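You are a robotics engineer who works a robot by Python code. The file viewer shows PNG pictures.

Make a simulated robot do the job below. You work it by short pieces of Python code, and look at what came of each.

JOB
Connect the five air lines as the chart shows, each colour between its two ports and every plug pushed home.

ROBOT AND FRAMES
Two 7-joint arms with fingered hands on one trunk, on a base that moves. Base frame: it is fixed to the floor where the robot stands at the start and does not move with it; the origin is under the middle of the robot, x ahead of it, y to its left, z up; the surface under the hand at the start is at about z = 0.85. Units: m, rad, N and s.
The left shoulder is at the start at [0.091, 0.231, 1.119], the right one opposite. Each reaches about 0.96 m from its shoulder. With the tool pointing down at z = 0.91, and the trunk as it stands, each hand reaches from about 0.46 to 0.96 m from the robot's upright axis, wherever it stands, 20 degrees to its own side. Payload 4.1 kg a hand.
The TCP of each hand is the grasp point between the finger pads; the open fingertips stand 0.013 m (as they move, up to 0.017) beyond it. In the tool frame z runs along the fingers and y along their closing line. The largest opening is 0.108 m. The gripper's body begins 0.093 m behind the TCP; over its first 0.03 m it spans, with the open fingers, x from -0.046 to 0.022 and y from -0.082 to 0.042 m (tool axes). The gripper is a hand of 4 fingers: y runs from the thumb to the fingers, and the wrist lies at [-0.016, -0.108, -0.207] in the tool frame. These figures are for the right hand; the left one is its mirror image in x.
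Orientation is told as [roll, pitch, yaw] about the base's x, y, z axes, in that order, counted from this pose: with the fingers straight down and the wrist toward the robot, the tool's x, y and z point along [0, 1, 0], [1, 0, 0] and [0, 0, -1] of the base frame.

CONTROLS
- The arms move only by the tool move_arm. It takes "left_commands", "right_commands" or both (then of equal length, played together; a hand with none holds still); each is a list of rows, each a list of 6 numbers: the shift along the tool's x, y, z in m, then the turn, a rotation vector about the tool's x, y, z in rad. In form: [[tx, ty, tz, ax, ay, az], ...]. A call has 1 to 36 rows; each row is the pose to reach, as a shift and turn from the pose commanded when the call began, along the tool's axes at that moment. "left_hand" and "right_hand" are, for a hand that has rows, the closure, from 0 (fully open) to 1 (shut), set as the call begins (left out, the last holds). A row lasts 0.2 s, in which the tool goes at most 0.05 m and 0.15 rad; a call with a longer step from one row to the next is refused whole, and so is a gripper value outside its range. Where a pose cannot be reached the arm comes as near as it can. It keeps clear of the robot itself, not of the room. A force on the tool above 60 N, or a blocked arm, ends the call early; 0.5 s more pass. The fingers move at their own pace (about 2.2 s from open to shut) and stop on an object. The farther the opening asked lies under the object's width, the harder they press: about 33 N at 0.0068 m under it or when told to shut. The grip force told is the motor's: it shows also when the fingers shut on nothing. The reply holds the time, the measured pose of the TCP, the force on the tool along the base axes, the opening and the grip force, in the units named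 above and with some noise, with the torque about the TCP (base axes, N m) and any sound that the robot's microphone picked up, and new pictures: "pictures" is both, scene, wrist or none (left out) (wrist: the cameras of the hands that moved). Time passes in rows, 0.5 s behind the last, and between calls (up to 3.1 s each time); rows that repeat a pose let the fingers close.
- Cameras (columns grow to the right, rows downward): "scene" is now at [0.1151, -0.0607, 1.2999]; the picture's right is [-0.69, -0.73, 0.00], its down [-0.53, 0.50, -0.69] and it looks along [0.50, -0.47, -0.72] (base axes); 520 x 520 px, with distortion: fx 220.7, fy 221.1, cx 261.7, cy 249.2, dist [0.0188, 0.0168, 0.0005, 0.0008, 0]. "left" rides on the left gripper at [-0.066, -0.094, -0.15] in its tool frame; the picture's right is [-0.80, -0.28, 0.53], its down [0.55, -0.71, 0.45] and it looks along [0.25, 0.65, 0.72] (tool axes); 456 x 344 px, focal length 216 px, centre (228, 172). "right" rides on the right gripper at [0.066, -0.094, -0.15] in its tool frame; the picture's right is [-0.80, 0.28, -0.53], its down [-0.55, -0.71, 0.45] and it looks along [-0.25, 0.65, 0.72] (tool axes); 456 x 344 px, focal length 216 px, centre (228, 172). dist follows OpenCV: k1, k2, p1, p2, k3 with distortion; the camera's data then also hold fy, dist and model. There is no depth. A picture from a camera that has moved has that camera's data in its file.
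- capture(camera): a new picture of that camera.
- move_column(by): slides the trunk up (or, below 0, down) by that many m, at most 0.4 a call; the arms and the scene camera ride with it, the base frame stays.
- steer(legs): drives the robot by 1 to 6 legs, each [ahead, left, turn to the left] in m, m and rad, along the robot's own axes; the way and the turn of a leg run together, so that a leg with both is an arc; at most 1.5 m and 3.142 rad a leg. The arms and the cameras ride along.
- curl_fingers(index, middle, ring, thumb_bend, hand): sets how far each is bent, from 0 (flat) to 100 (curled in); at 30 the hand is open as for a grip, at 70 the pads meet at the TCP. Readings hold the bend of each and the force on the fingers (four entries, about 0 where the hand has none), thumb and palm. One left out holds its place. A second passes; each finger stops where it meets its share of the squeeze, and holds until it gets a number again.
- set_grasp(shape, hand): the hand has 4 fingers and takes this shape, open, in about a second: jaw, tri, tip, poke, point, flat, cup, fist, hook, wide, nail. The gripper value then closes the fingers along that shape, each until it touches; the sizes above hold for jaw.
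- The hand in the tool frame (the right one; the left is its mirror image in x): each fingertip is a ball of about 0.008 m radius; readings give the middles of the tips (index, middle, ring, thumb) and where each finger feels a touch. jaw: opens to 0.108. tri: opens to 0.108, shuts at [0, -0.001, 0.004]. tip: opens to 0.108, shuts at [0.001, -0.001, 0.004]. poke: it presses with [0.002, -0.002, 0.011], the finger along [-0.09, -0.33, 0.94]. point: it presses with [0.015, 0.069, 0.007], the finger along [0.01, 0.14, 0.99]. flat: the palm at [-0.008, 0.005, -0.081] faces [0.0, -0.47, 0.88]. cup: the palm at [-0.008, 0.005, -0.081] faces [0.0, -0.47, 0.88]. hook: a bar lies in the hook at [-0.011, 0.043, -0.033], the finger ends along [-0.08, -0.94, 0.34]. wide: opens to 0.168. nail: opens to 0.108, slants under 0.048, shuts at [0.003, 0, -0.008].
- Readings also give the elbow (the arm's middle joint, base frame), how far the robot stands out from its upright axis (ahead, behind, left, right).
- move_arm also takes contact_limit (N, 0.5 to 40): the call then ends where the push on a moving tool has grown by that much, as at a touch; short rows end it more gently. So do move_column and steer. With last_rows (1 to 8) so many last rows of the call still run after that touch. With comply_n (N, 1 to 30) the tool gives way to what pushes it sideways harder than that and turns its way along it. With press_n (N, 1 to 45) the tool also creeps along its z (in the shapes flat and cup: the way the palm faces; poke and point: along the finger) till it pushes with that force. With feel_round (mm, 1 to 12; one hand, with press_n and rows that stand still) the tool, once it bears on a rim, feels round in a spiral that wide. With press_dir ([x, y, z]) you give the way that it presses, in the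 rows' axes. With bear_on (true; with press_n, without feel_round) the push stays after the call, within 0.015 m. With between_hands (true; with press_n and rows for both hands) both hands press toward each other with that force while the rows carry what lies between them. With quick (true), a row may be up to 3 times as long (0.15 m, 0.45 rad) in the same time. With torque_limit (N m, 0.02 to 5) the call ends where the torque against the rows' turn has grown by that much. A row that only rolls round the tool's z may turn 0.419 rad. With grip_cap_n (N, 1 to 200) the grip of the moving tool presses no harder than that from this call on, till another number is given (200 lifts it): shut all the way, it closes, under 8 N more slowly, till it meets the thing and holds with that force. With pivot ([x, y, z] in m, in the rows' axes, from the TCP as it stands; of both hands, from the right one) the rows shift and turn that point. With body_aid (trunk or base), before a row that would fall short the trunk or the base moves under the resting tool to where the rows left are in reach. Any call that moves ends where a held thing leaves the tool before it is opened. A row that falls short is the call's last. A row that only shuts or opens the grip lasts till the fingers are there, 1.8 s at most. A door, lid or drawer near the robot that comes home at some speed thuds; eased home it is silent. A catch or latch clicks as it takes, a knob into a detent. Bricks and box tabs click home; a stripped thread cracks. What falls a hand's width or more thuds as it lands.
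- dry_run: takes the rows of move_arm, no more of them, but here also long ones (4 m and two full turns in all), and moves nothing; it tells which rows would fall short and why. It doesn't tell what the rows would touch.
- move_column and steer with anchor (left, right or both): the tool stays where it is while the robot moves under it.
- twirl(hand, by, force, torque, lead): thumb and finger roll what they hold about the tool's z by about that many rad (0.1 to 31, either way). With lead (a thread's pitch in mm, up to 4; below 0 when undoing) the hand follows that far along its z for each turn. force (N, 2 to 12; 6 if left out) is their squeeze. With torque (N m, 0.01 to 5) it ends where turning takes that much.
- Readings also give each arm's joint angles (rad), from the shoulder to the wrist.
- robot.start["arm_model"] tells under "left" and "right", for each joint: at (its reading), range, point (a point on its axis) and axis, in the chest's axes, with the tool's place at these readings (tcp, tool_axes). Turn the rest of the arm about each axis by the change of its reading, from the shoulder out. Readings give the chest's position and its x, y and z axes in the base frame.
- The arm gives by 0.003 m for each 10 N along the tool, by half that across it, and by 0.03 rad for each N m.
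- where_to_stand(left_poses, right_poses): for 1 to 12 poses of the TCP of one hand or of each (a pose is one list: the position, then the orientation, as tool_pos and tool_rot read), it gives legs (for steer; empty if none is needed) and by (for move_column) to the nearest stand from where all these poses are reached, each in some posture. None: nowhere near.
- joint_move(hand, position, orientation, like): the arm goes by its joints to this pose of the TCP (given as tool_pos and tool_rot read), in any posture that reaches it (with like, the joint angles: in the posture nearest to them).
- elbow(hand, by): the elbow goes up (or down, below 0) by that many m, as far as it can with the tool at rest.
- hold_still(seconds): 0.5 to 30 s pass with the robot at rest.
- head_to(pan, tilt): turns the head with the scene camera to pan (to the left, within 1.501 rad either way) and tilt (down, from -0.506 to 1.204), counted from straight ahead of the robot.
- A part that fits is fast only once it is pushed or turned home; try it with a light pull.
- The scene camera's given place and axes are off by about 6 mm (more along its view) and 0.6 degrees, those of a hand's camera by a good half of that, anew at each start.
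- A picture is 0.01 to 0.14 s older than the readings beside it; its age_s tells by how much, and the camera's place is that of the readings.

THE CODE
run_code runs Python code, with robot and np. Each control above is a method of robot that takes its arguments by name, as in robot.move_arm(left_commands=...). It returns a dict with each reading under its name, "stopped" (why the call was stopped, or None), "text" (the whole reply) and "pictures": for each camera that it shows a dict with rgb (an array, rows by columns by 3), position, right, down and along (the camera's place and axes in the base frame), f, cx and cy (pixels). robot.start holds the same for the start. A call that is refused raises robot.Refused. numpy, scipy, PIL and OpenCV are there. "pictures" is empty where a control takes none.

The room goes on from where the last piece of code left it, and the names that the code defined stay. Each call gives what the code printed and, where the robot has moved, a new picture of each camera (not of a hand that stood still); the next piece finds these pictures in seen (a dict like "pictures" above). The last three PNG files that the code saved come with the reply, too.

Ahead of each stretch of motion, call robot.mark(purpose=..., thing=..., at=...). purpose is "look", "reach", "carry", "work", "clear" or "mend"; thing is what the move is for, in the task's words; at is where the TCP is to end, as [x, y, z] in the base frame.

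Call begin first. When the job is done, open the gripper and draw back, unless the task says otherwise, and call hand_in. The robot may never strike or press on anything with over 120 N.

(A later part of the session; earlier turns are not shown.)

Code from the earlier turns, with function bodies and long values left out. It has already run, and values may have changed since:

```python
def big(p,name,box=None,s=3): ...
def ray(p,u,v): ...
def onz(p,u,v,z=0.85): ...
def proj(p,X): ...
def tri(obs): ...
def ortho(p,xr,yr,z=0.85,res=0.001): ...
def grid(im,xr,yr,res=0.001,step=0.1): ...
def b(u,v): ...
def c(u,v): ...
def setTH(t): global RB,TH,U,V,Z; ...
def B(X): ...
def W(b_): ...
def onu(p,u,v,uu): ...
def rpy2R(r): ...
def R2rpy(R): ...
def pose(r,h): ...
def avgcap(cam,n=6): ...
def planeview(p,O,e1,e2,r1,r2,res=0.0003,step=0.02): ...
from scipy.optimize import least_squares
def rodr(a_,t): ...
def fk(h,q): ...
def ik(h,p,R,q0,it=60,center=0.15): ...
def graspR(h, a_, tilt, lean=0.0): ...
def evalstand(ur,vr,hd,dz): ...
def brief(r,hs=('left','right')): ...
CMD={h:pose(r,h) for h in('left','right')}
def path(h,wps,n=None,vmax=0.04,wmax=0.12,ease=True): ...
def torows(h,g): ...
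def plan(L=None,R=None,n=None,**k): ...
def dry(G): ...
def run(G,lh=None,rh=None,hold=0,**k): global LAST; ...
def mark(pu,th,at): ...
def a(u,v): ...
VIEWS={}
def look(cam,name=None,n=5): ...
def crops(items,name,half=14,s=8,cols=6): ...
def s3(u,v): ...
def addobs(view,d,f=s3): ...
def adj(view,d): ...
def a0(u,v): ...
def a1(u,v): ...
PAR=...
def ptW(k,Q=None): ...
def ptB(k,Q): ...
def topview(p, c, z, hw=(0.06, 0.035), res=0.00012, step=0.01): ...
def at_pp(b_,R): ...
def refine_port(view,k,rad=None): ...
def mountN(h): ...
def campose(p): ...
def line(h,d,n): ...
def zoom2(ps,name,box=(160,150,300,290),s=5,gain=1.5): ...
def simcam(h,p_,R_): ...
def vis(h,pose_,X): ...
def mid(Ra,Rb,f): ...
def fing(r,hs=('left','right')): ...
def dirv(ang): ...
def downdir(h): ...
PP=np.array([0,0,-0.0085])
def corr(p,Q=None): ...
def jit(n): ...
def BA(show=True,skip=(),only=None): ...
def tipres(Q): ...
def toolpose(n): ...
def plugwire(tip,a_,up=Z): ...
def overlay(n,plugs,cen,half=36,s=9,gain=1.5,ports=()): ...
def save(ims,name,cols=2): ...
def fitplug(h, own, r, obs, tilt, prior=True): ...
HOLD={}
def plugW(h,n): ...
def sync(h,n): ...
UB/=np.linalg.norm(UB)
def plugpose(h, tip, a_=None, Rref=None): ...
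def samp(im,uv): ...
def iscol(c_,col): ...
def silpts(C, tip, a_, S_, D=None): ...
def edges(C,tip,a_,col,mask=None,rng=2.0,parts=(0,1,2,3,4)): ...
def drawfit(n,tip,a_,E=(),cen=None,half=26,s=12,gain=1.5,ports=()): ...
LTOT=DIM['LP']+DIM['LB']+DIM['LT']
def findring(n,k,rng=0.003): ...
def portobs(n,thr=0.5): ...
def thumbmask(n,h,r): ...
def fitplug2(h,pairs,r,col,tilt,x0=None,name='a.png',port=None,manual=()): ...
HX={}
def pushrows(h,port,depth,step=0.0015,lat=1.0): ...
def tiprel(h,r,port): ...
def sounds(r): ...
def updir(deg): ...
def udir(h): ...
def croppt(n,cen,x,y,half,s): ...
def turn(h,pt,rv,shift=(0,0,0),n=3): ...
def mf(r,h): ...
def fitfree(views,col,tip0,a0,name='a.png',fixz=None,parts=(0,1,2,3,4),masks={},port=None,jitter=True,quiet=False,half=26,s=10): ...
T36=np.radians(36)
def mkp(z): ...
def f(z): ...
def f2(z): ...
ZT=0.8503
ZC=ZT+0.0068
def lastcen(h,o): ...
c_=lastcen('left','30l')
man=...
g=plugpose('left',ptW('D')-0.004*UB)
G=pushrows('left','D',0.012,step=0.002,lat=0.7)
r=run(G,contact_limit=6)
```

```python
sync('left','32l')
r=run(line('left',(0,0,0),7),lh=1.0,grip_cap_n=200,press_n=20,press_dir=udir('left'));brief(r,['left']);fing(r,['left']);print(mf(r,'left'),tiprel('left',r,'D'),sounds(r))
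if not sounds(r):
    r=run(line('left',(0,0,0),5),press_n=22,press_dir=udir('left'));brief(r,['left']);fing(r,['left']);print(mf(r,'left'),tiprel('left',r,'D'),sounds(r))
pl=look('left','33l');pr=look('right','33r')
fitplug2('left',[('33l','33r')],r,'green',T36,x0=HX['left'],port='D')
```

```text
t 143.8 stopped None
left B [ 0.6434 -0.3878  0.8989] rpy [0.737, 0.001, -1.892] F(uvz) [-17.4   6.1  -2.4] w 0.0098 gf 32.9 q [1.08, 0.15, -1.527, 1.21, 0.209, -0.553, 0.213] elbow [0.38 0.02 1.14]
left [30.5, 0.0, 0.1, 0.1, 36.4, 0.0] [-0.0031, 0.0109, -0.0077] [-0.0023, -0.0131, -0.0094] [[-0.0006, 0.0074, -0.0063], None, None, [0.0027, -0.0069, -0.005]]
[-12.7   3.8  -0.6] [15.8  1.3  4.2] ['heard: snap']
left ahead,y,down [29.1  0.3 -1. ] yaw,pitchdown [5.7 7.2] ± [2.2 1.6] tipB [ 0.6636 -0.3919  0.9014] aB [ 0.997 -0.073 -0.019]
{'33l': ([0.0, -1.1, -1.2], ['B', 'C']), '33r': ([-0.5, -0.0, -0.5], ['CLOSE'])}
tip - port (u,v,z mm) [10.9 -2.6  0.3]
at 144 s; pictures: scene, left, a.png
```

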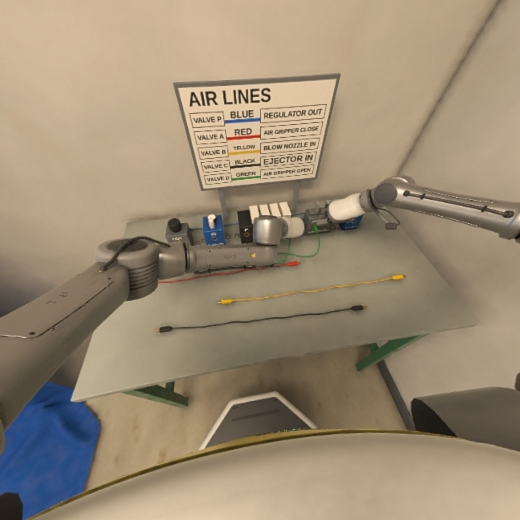

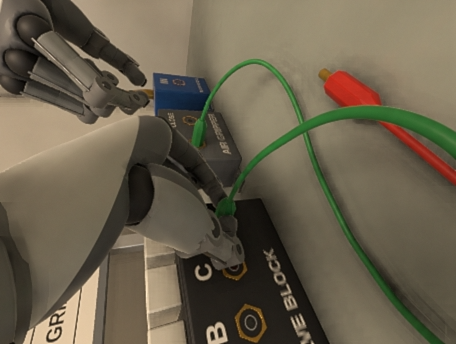

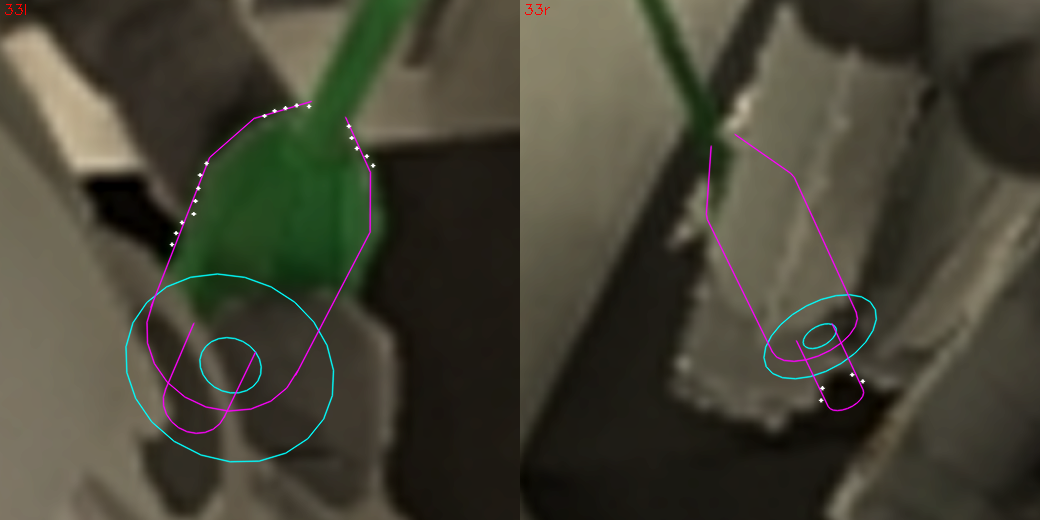

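```python
def pullcheck(h,thing):
    mark('work',thing+', light pull',CMD[h][0]-0.003*UB)
    r=run(line(h,(0,0,0),5),press_n=4,press_dir=[-x for x in udir(h)]);print('pull',B(r[h+'_wrist_force']).round(1),mf(r,h),sounds(r),r['stopped'],B(pose(r,h)[0]));return r
sync('left','33l')
r=pullcheck('left','green plug in valve D')
p0,Rs=CMD['left']
RLp=graspR('left',V,T36)
mark('clear','green plug in valve D',p0+W((-0.015,0,0.035)))
r=run({'left':[(p0,Rs)]*2},lh=0.76);fing(r,['left'])
G=plan(L=[(p0+W((-0.012,0,0.035)),Rs),at_pp((0.57,-0.22,0.99),mid(Rs,RLp,0.3)),at_pp((0.515,0.16,0.95),RLp)],vmax=0.04)
print(len(G['left']),dry(G))
mark('reach','red line left plug',G['left'][-1][0])
r=run(G);brief(r)
pl=look('left','34l');pr=look('right','34r');ps=look('scene','34s')
big(pr,'a.png');big(pl,'b.png',s=2);big(ps,'c.png',(100,170,440,360),4)
```

```text
pull [ 6.9 -1.8  0.9] [ 2.9 -0.8  0.8] [] None [ 0.6404 -0.388   0.8983]
left [0.0, 0.0, 0.1, 0.1, 0.1, 0.1] [-0.0021, 0.0209, -0.0062] [0.0, -0.0214, -0.01] None
18 every row is in reach
left fingertips at the last pose, as now bent (base frame): [[0.559, -0.033, 0.944], [0.529, -0.04, 0.987], [0.529, -0.03, 1.004], [0.519, -0.018, 0.947]]
t 152.3 stopped None
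left B [0.5133 0.1675 0.9397] rpy [0.618, 0.002, -0.346] F(uvz) [ 0.4  0.  -0.7] w 0.0259 gf 0.1 q [0.525, 0.969, -1.091, 2.11, 0.061, -1.688, 0.99] elbow [0.22 0.34 1.14]
right B [ 0.607  -0.523   0.9569] rpy [-0.523, 0.003, 1.219] F(uvz) [-0.1 -0.6 -0.3] w 0.0296 gf 0.1 q [0.698, 1.232, -0.934, 1.785, 1.716, -0.628, -1.33] elbow [ 0.21 -0.75  1.25]
at 152 s; pictures: scene, left, a.png, b.png, c.png
```

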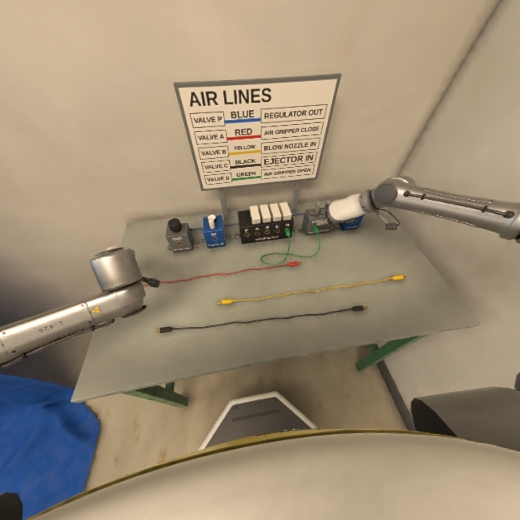

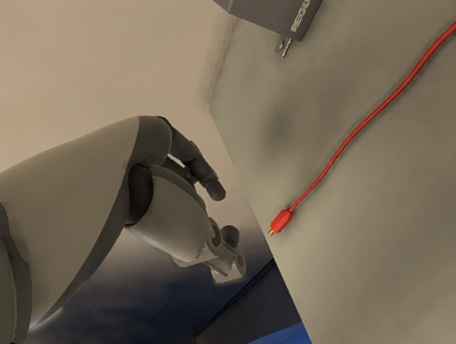

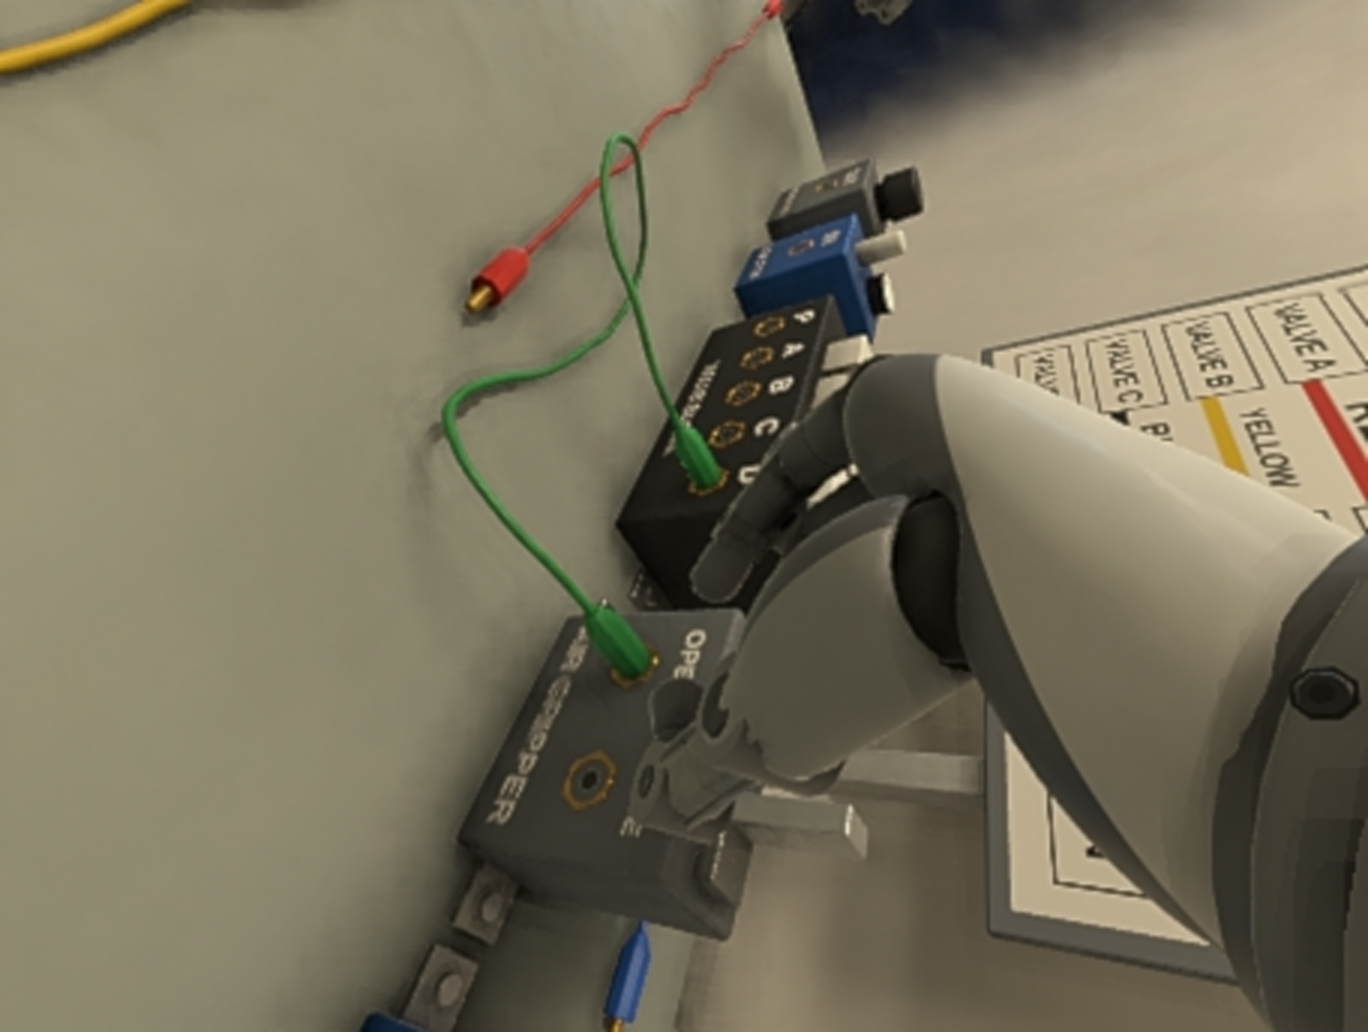

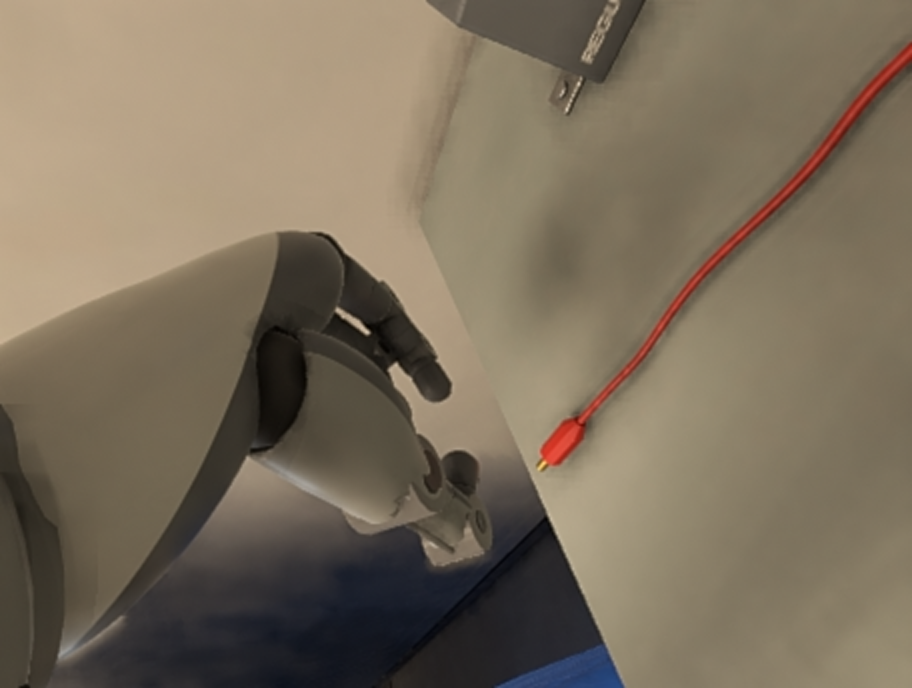

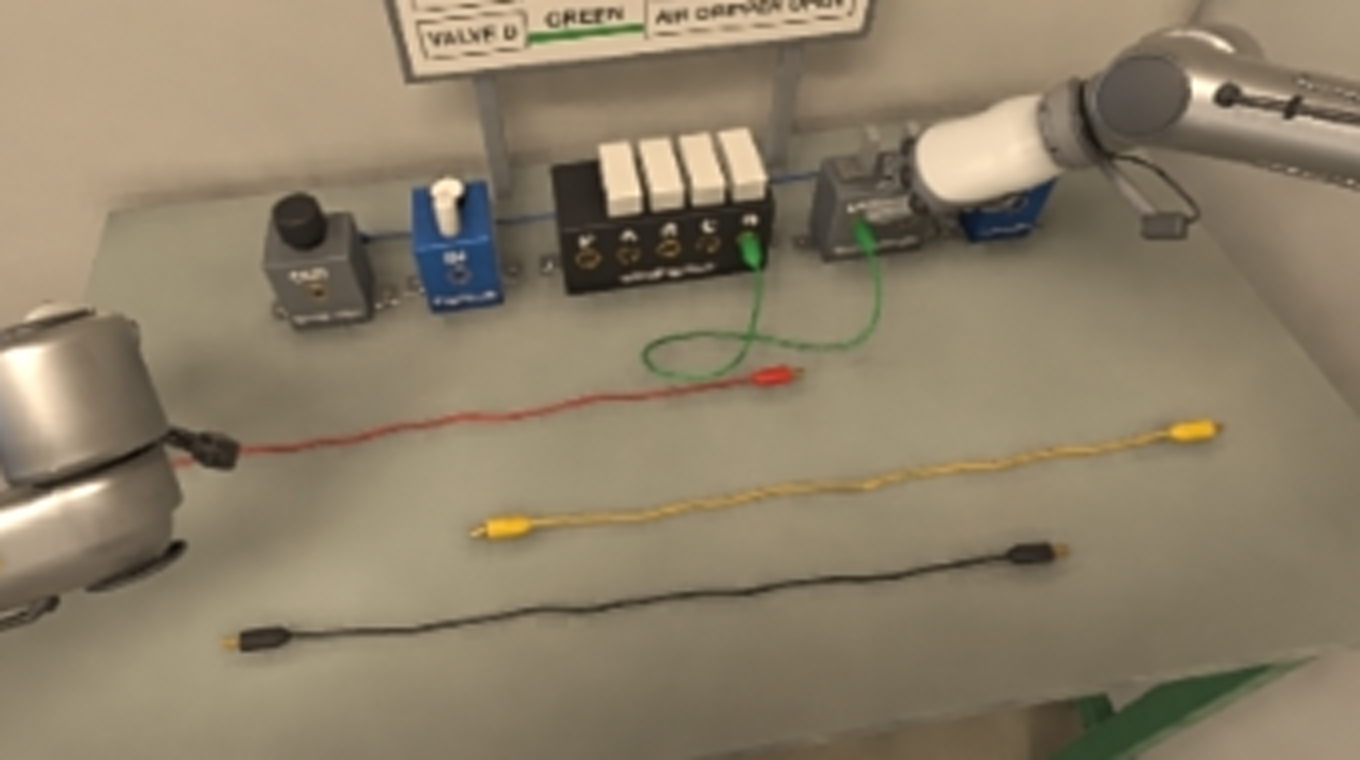

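```python
for n in('34l','34r','34s'):VIEWS[n]['name']=n
def curve3d(A,pa,Bv,pb):
    Ca,Cb=corr(VIEWS[A]),corr(VIEWS[Bv]);pb=np.array(pb,float);s=np.linspace(0,len(pb)-1,200)
    q=np.stack([np.interp(s,np.arange(len(pb)),pb[:,i]) for i in(0,1)],1)
    for uv in pa:
        o=[tri([(Ca,*uv),(Cb,*x)]) for x in q];i=np.argmin([e[1][0] for e in o]);print(B(o[i][0]).round(3),o[i][1])
s4=lambda u,v:(100+(u+.5)/4-.5,170+(v+.5)/4-.5)
curve3d('34s',[s4(*x) for x in[(759,295),(755,330),(735,368),(695,378),(655,370)]],'34r',[s3(*x) for x in[(680,422),(655,370),(635,295),(607,210),(605,170),(620,135),(640,165)]])
def lying(views,col,tip,ang,name=None,**k):
    return fitfree(views,col,W((tip[0],tip[1],ZC)),dirv(np.radians(ang)),fixz=ZC,name=name,**k)
tR,aR,i1=lying(['34r'],'red',(0.523,-0.413),-90)
print(B(onz(corr(VIEWS['34l']),541/2,467/2,ZC)),B(onz(corr(VIEWS['34l']),581/2,420/2,ZC)))
x_=B(onz(corr(VIEWS['34l']),541/2,467/2,ZC))
tL,aL,i2=lying(['34l'],'red',x_[:2],90)
x_=B(onz(corr(VIEWS['34r']),*s3(621,1020),ZC));print(x_,B(onz(corr(VIEWS['34r']),*s3(642,926),ZC)))
tb,ab,i3=lying(['34r'],'blue',(x_[0],x_[1]-0.003),-90)
save(i1+i2+i3,'a.png',3)
```

```text
[ 0.581 -0.382  0.903] [0.1, 0.1]
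[ 0.542 -0.368  0.905] [0.2, 0.2]
[ 0.503 -0.34   0.911] [1.6, 1.6]
[ 0.506 -0.308  0.897] [0.3, 0.3]
[ 0.548 -0.282  0.855] [0.2, 0.2]
tip [ 0.5245 -0.4144  0.8571] a [ 0.012 -1.     0.   ] yaw -89.3 n [48] rms 0.53 
[0.5212 0.2236 0.8571] [0.5216 0.1759 0.8571]
tip [0.5222 0.2236 0.8571] a [0. 1. 0.] yaw 90.0 n [51] rms 0.28 
[ 0.7888 -0.6003  0.8571] [ 0.7828 -0.5635  0.8571]
tip [ 0.785  -0.6053  0.8571] a [ 0.027 -1.     0.   ] yaw -88.5 n [48] rms 0.55
at 152 s; pictures: a.png
```

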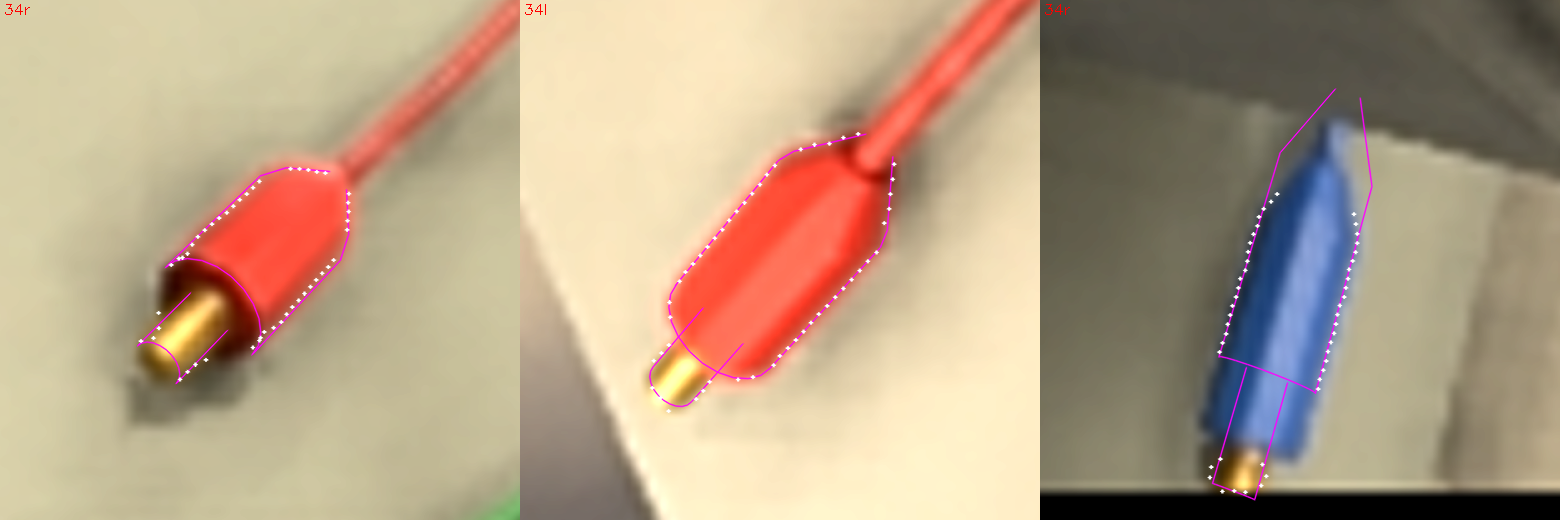

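```python
def pickpose(h,t,a_,z=0.8605,tilt=T36,back=0.0315,lean=-1):
    R_=graspR(h,a_,tilt,np.radians(lean));c_=t-back*a_;c_=np.array([c_[0],c_[1],z])
    return c_-R_@PP,R_
sync('left','34l');sync('right','34r')
gR=pickpose('right',tR,aR);gL=pickpose('left',tL,aL)
G=plan(R=[at_pp((0.55,-0.50,0.965),mid(CMD['right'][1],gR[1],0.55)),(gR[0]+W((-0.003,-0.05,0.05)),gR[1]),(gR[0]+W((0,-0.012,0.012)),gR[1]),(gR[0]+0.003*Z,gR[1])],
       L=[(gL[0]+W((0,-0.004,0.025)),gL[1]),(gL[0]+0.003*Z,gL[1])],vmax=0.025)
print(len(G['left']),dry(G))
mark('reach','red line plugs',gR[0])
r=run(G,lh=0.76,rh=0.76);brief(r)
pl=look('left','35l');pr=look('right','35r');R35=r
def straddle(h,n,r,col,t,a_):
    t,a_,im=fitfree([n],col,t,a_,fixz=ZC,name=None,parts=(1,2),masks={n:thumbmask(n,h,r)},jitter=False)
    p_,R_=toolpose(n);ft=np.array(r[h+'_fingertips']);m=p_+R_@(ft[0]+ft[3])/2
    y_=np.cross(Z,a_);print(h,'behind tip, left of axis, above bench (mm)',np.round([(t-m)@a_*1000,(m-t)@y_*1000,(m[2]-ZT)*1000],1))
    return t,a_,im
tL2,aL2,i1=straddle('left','35l',r,'red',tL,aL);tR2,aR2,i2=straddle('right','35r',r,'red',tR,aR)
save(i1+i2,'a.png');big(pr,'b.png',s=2)
```

```text
17 every row is in reach
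left fingertips at the last pose, as now bent (base frame): [[0.576, -0.007, 0.862], [0.546, -0.014, 0.904], [0.546, -0.004, 0.922], [0.536, 0.008, 0.864]]
right fingertips at the last pose, as now bent (base frame): [[0.383, -0.545, 0.862], [0.363, -0.521, 0.903], [0.356, -0.528, 0.921], [0.34, -0.532, 0.864]]
t 156.8 stopped None
left B [0.5233 0.1974 0.857 ] rpy [0.627, -0.014, -0.347] F(uvz) [ 0.2 -0.6 -0.4] w 0.0259 gf 0.1 q [0.454, 0.939, -1.147, 1.892, -0.056, -1.475, 1.056] elbow [0.2  0.34 1.11]
right B [ 0.5251 -0.3884  0.857 ] rpy [-0.63, -0.013, -0.341] F(uvz) [-0.9  0.   0. ] w 0.0238 gf 0.1 q [0.368, 0.375, -0.918, 1.728, -0.368, -1.669, 0.71] elbow [ 0.18 -0.53  0.99]
tip [0.5223 0.223  0.8571] a [0.006 1.    0.   ] yaw 89.7 n [36] rms 0.36 
left behind tip, left of axis, above bench (mm) [30.1 -0.4 11.2]
tip [ 0.5236 -0.4106  0.8571] a [ 0.003 -1.     0.   ] yaw -89.8 n [35] rms 0.32 
right behind tip, left of axis, above bench (mm) [27.5  2.3 11.6]
at 157 s; pictures: scene, right, left, a.png, b.png
```

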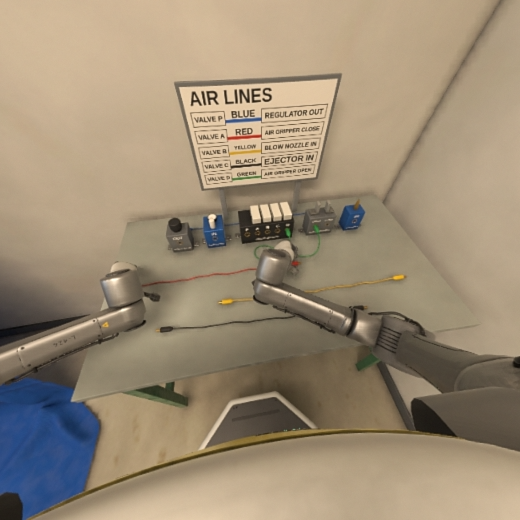

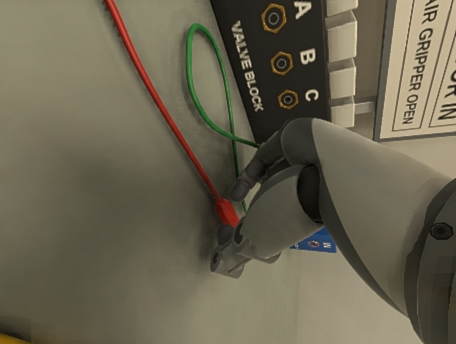

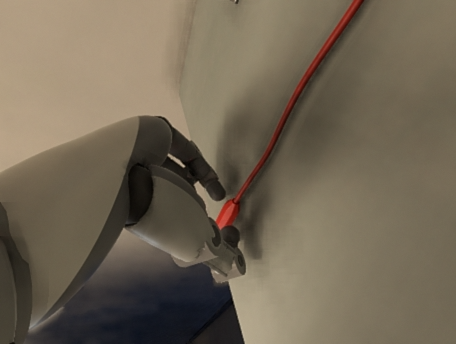

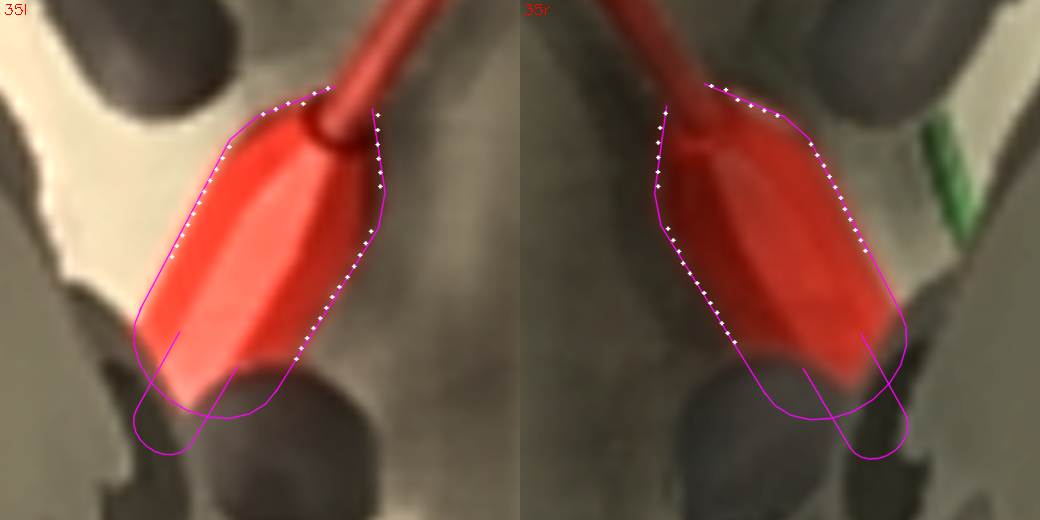

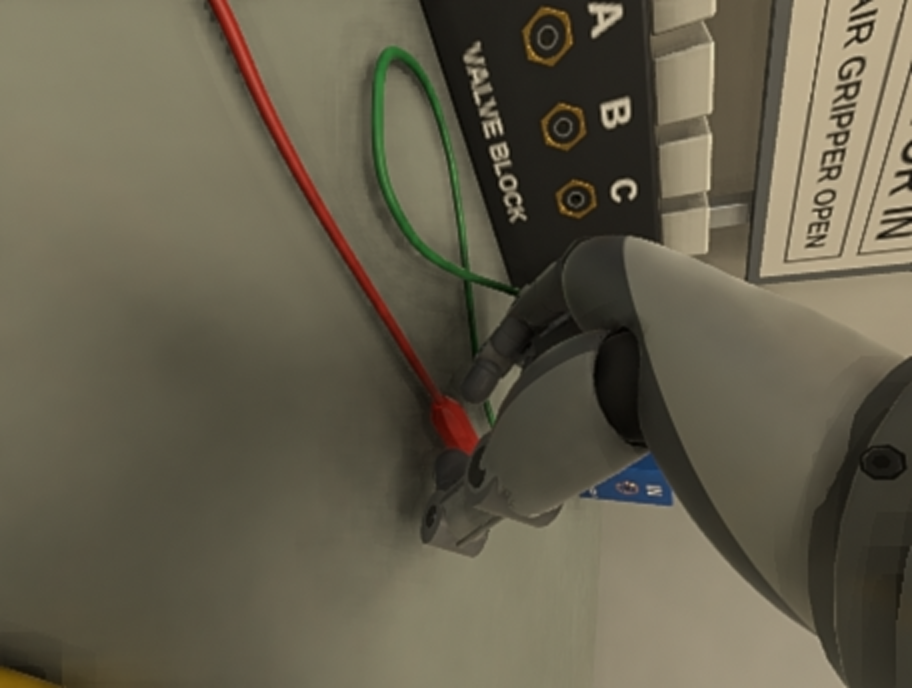

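```python
def both(dl,dr,n):
    return {**line('left',dl,n),**line('right',dr,n)}
def ramp(h,d,n,m=2):
    p0,Rs=CMD[h];return {h:[(p0+np.array(d)*min(1,(i+1)/m),Rs) for i in range(n)]}
sync('left','35l');sync('right','35r')
r=run({**ramp('left',W((-0.0004,-0.002,-0.002)),5),**ramp('right',W((-0.0018,0.0035,-0.002)),5)},press_n=3);brief(r);fing(r)
r=run(both((0,0,0),(0,0,0),5),lh=1.0,rh=1.0,grip_cap_n=8,press_n=3);brief(r);fing(r)
mark('carry','red line',CMD['right'][0]+0.016*Z)
r=run(both((0,0,0.016),(0,0,0.016),2));brief(r);fing(r)
pl=look('left','36l');pr=look('right','36r');zoom2([pl,pr],'a.png')
```

```text
t 158.2 stopped None
left B [0.5229 0.1964 0.8528] rpy [0.624, -0.017, -0.35] F(uvz) [ 0.1 -0.5  3.5] w 0.0265 gf 0.0 q [0.45, 0.934, -1.147, 1.88, -0.063, -1.468, 1.059] elbow [0.19 0.34 1.11]
right B [ 0.5233 -0.3861  0.8525] rpy [-0.629, -0.017, -0.341] F(uvz) [ 0.4 -0.6  5.3] w 0.0265 gf 0.1 q [0.365, 0.372, -0.922, 1.721, -0.375, -1.662, 0.717] elbow [ 0.18 -0.52  0.99]
left [2.3, 0.0, 0.0, 0.0, 0.7, 0.1] [-0.0015, 0.0209, -0.0082] [0.0008, -0.0227, -0.0088] [[-0.0045, 0.0182, 0.0005], None, None, [-0.0048, -0.0178, 0.0005]]
right [1.9, 0.0, 0.0, 0.1, 2.7, 0.0] [0.0019, 0.0207, -0.0081] [0.0001, -0.0212, -0.0093] [[0.0054, 0.0185, 0.0011], None, None, [0.0051, -0.0165, -0.0001]]
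t 159.7 stopped None
left B [0.5229 0.1968 0.853 ] rpy [0.626, -0.015, -0.348] F(uvz) [0.5 1.5 1.9] w 0.0111 gf 7.7 q [0.452, 0.934, -1.147, 1.881, -0.061, -1.468, 1.058] elbow [0.19 0.34 1.11]
right B [ 0.5237 -0.3856  0.853 ] rpy [-0.629, -0.017, -0.341] F(uvz) [ 0.  -1.3  3.9] w 0.0109 gf 7.9 q [0.365, 0.37, -0.922, 1.721, -0.375, -1.663, 0.717] elbow [ 0.19 -0.52  0.99]
left [8.4, 0.0, 0.0, 0.0, 6.9, 0.1] [-0.0026, 0.0134, -0.0078] [-0.0017, -0.0121, -0.009] [[-0.0037, 0.0078, -0.0063], None, None, [-0.0023, -0.0056, -0.0072]]
right [10.5, 0.0, 0.0, 0.0, 7.1, 0.1] [0.0032, 0.0134, -0.0072] [0.0024, -0.0117, -0.0085] [[0.0041, 0.0086, -0.0049], None, None, [0.0024, -0.0052, -0.0084]]
t 160.6 stopped None
left B [0.5219 0.1971 0.8698] rpy [0.625, -0.014, -0.348] F(uvz) [-0.9  0.2  0.4] w 0.0109 gf 3.2 q [0.456, 0.951, -1.131, 1.922, -0.042, -1.496, 1.04] elbow [0.2  0.34 1.12]
right B [ 0.5232 -0.3861  0.8687] rpy [-0.629, -0.015, -0.341] F(uvz) [-0.6 -0.7  0.2] w 0.009 gf 3.9 q [0.372, 0.372, -0.909, 1.758, -0.368, -1.696, 0.689] elbow [ 0.19 -0.52  0.99]
left [3.0, 0.1, 0.1, 0.1, 2.9, 0.0] [-0.002, 0.0137, -0.0082] [-0.0017, -0.0121, -0.009] [[-0.002, 0.0081, -0.0079], None, None, [-0.0013, -0.0061, -0.009]]
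right [4.1, 0.0, 0.0, 0.0, 4.1, 0.1] [0.0031, 0.0139, -0.007] [0.0024, -0.0117, -0.0085] [[0.0022, 0.0084, -0.0071], None, None, [0.0017, -0.0062, -0.0081]]
at 161 s; pictures: scene, right, left, a.png
```

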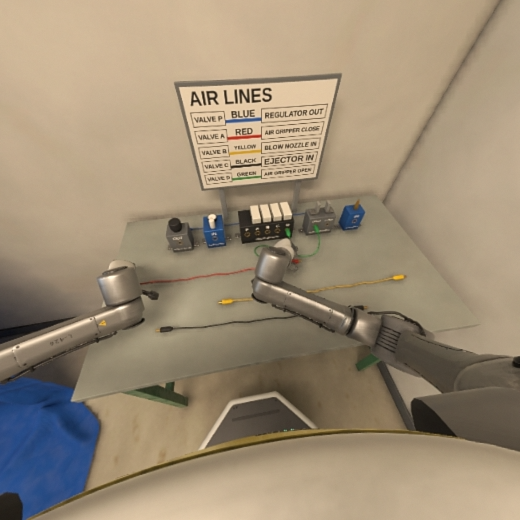

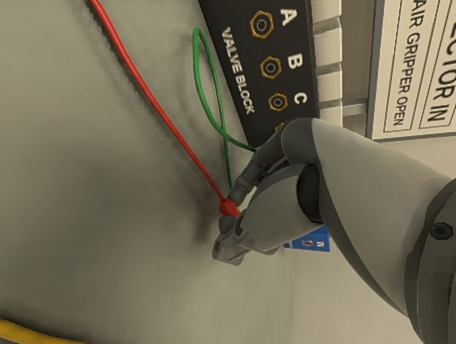

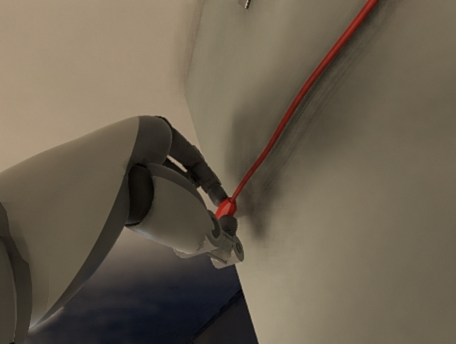

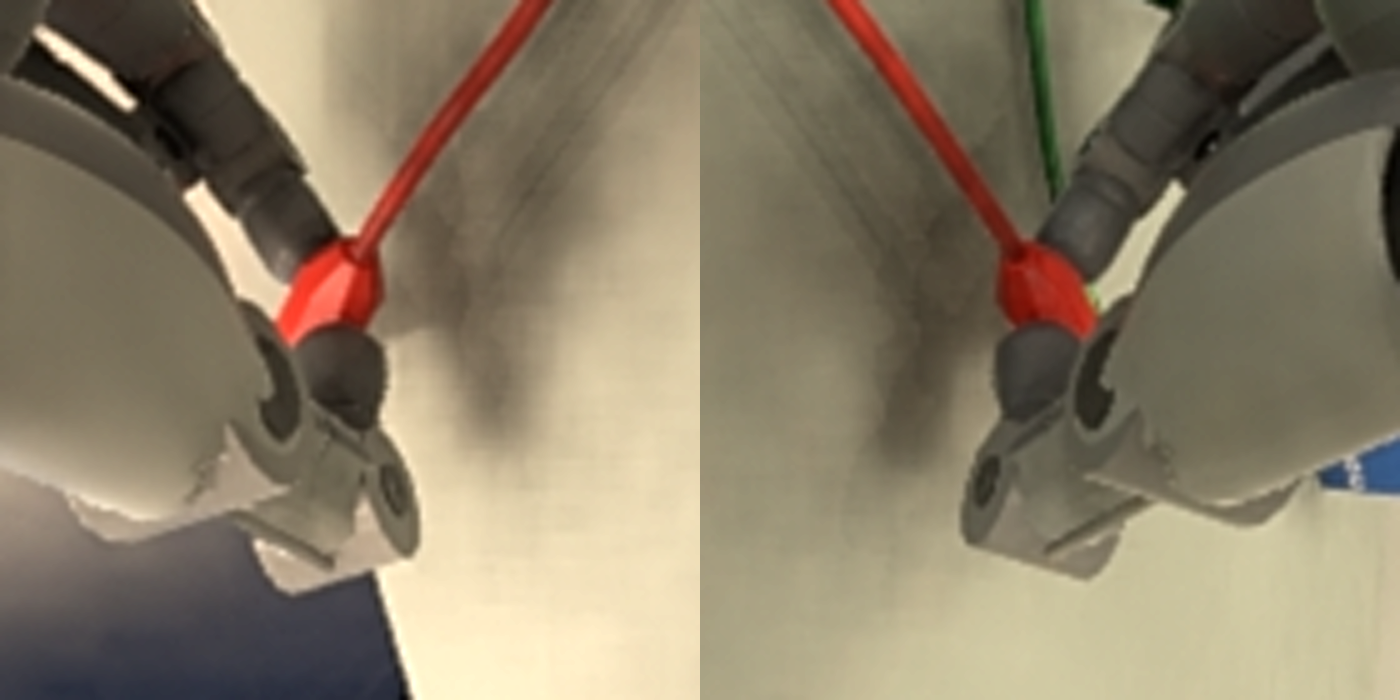

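```python
def nomhold(h,tilt,ahead=0.031,down=0.0015):
    s_=-1 if h=='right' else 1
    a0=np.array([s_*np.cos(tilt),0,np.sin(tilt)]);d0=np.array([-s_*np.sin(tilt),0,np.cos(tilt)])
    HOLD[h]=(np.array([-0.0022*s_,0.0007,-0.0082])+a0*ahead+d0*down,a0);HX[h]=np.array([ahead,0,down,0,0])
for h in('left','right'):nomhold(h,T36)
sync('left','36l');sync('right','36r')
RRi=graspR('right',UB,T36,np.radians(-8));RLi=graspR('left',UB,T36)
gR=plugpose('right',ptW('CLOSE')-0.009*UB,Rref=RRi)
R0l,R0r=CMD['left'][1],CMD['right'][1]
G=plan(R=[at_pp((0.515,-0.385,0.90),R0r),at_pp((0.52,-0.45,0.935),mid(R0r,RRi,0.3)),at_pp((0.56,-0.54,0.93),mid(R0r,RRi,0.8)),gR],
       L=[at_pp((0.52,0.11,0.92),mid(R0l,RLi,0.1)),at_pp((0.54,-0.10,0.965),mid(R0l,RLi,0.55)),at_pp((0.605,-0.30,0.975),RLi)],vmax=0.032,wmax=0.1)
print(len(G['left']),dry(G),max(np.linalg.norm(a_[0]-b_[0]) for a_,b_ in zip(G['left'],G['right'])))
mark('carry','red line to air gripper CLOSE',gR[0])
r=run(G,lh=1.0,rh=1.0,grip_cap_n=20);brief(r);fing(r)
pl=look('left','37l',8);pr=look('right','37r')
fitplug2('right',[('37r','37l')],r,'red',T36,x0=HX['right'],port='CLOSE')
```

```text
18 every row is in reach
left fingertips at the last pose, as now bent (base frame): [[0.458, -0.503, 0.973], [0.442, -0.479, 1.022], [0.453, -0.48, 1.038], [0.466, -0.478, 0.974]]
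right fingertips at the last pose, as now bent (base frame): [[0.393, -0.711, 0.905], [0.364, -0.726, 0.953], [0.371, -0.735, 0.969], [0.383, -0.736, 0.903]] 0.5694807219420032
t 165.5 stopped None
left B [ 0.6098 -0.302   0.9673] rpy [0.633, 0.0, -1.92] F(uvz) [ 1.  -0.7  0.9] w 0.011 gf 9.3 q [1.119, 0.466, -1.464, 1.7, 0.429, -0.71, 0.117] elbow [0.39 0.13 1.19]
right B [ 0.6192 -0.5476  0.8982] rpy [-0.628, -0.142, 1.222] F(uvz) [-0.5  0.3 -0.3] w 0.008 gf 8.9 q [1.007, 1.216, -1.829, 1.463, 0.489, 0.48, -0.044] elbow [ 0.25 -0.73  1.28]
left [7.8, 0.0, 0.1, 0.1, 7.8, 0.0] [-0.0026, 0.0139, -0.0073] [-0.0017, -0.0121, -0.009] [[-0.0031, 0.0079, -0.0075], None, None, [-0.0016, -0.0062, -0.0088]]
right [7.7, 0.1, 0.1, 0.0, 7.6, 0.1] [0.0016, 0.0138, -0.0065] [0.002, -0.0112, -0.009] [[0.0017, 0.0077, -0.0071], None, None, [0.0026, -0.0056, -0.0071]]
right ahead,y,down [33.2 -0.2  3.5] yaw,pitchdown [-1.8 -0.7] ± [1.7 0.9] tipB [ 0.6462 -0.5485  0.8999] aB [ 0.999 -0.033  0.007]
{'37r': ([-0.5, 0.0, -0.4], []), '37l': ([-0.2, 0.6, -0.3], ['P', 'A', 'B', 'C'])}
tip - port (u,v,z mm) [-7.  -0.9 -1.2]
at 165 s; pictures: scene, right, left, a.png
```

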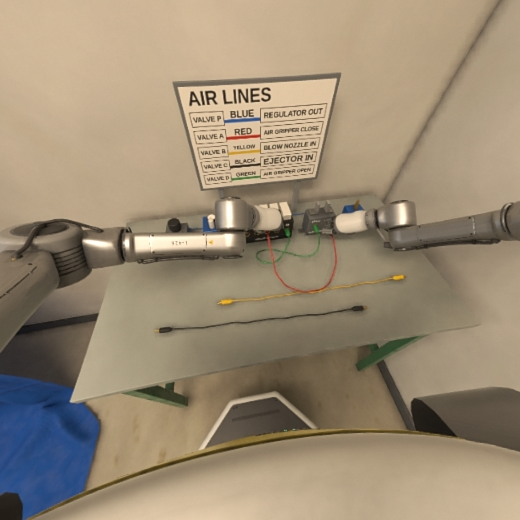

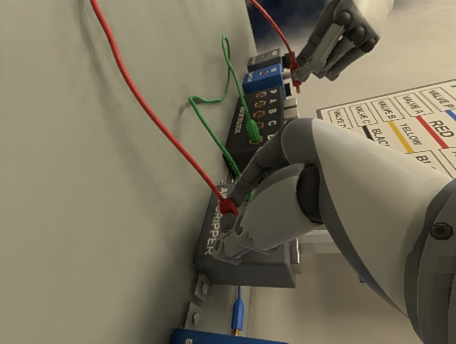

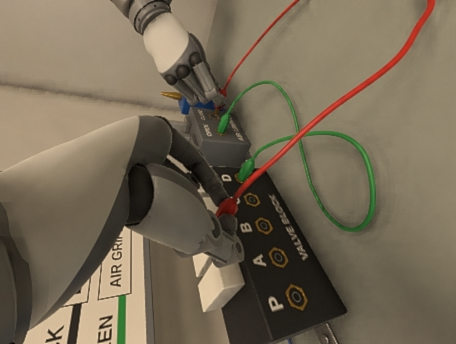

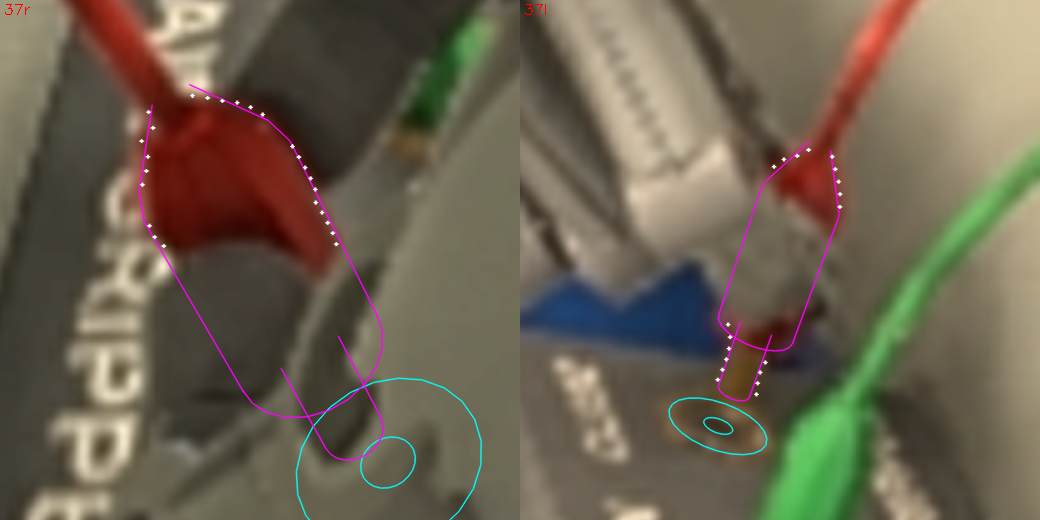

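```python
def setjit(v):
    VIEWS[v]['name']=v
    for i in range(3):PAR[f'j{v}_{i}']=0.
    po=portobs(v)
    if po:
        C=corr(VIEWS[v])
        j=least_squares(lambda j:np.r_[j/0.0007,np.ravel([(proj(dict(C,position=C['position']+j),ptW(k))[0]-uv)/0.35 for k,uv,_ in po])],np.zeros(3),x_scale=0.001,loss='soft_l1').x
        for i in range(3):PAR[f'j{v}_{i}']=j[i]
    return [k for k,_,_ in po]
print(setjit('34r'),setjit('3r'))
X=ptW('CLOSE')
save([np.clip(planeview(corr(VIEWS[n]),X,-V,-Z,(-0.03,0.04),(-0.045,0.055),0.00016,0.01)*1.5,0,255).astype(np.uint8) for n in('37r','34r','3r')],'a.png',3)
```

```text
['CLOSE'] ['OPEN', 'CLOSE']
at 165 s; pictures: a.png
```

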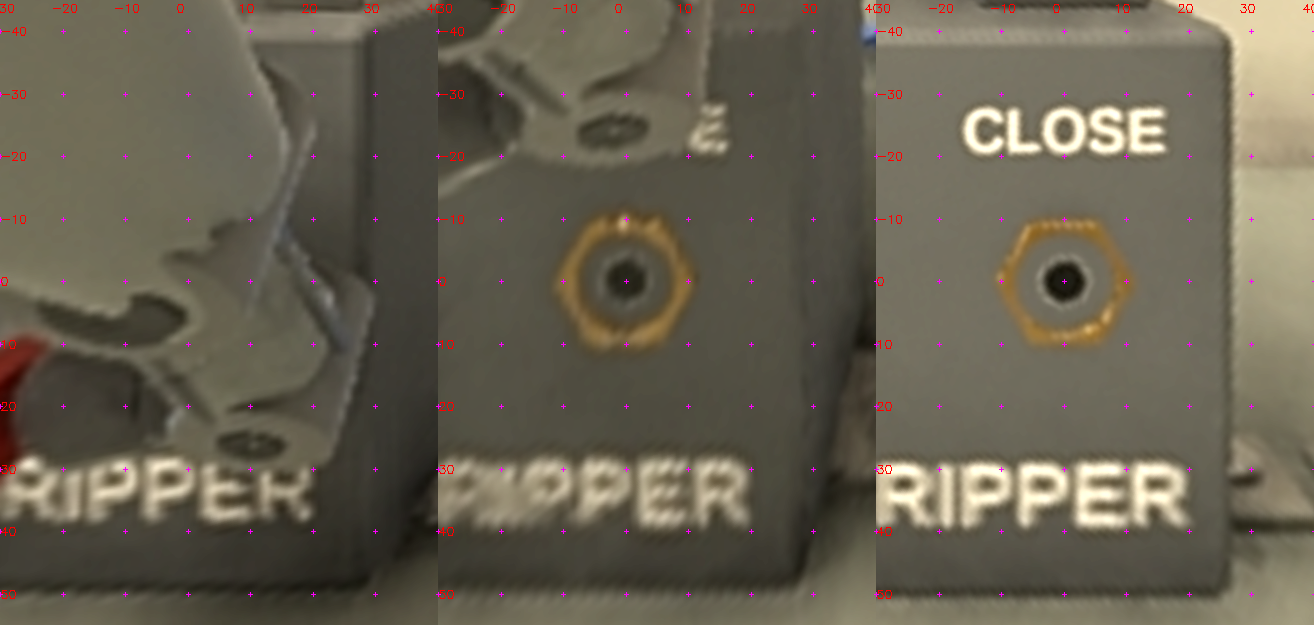

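```python
def approach(h,own,port,d=0.003,n=3):
    sync(h,own);g=plugpose(h,ptW(port)-d*UB)
    r=run(plan(**{h[0].upper():[g]},n=n));brief(r,[h]);fing(r,[h]);return r
r=approach('right','37r','CLOSE')
pl=look('left','38l',8);pr=look('right','38r')
fitplug2('right',[('37r','37l'),('38r','38l')],r,'red',T36,x0=HX['right'],port='CLOSE')
save([np.clip(planeview(corr(VIEWS[n]),X,-V,-Z,(-0.03,0.04),(0.015,0.055),0.00016,0.01)*1.5,0,255).astype(np.uint8) for n in('38r','34r','3r')],'b.png',3)
```

```text
t 167.3 stopped None
right B [ 0.6233 -0.5462  0.9001] rpy [-0.628, -0.142, 1.26] F(uvz) [-0.5 -0.3 -0.7] w 0.008 gf 8.7 q [1.038, 1.199, -1.873, 1.417, 0.463, 0.539, -0.014] elbow [ 0.26 -0.73  1.28]
right [7.7, 0.0, 0.1, 0.0, 7.5, 0.1] [0.0016, 0.0138, -0.0065] [0.002, -0.0112, -0.009] [[0.0021, 0.0081, -0.0066], None, None, [0.0023, -0.0063, -0.0073]]
right ahead,y,down [33.6  0.1  3.8] yaw,pitchdown [-2.  -1.4] ± [1.3 0.7] tipB [ 0.6502 -0.5468  0.902 ] aB [1.    0.    0.017]
{'37r': ([-0.6, -0.1, -0.4], []), '37l': ([-0.1, 0.5, -0.3], ['P', 'A', 'B', 'C']), '38r': ([0.1, 0.2, -0.2], []), '38l': ([-0.4, 0.6, -0.2], ['P', 'A', 'B', 'C'])}
tip - port (u,v,z mm) [-2.9  0.8  0.8]
at 167 s; pictures: scene, right, a.png, b.png
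```

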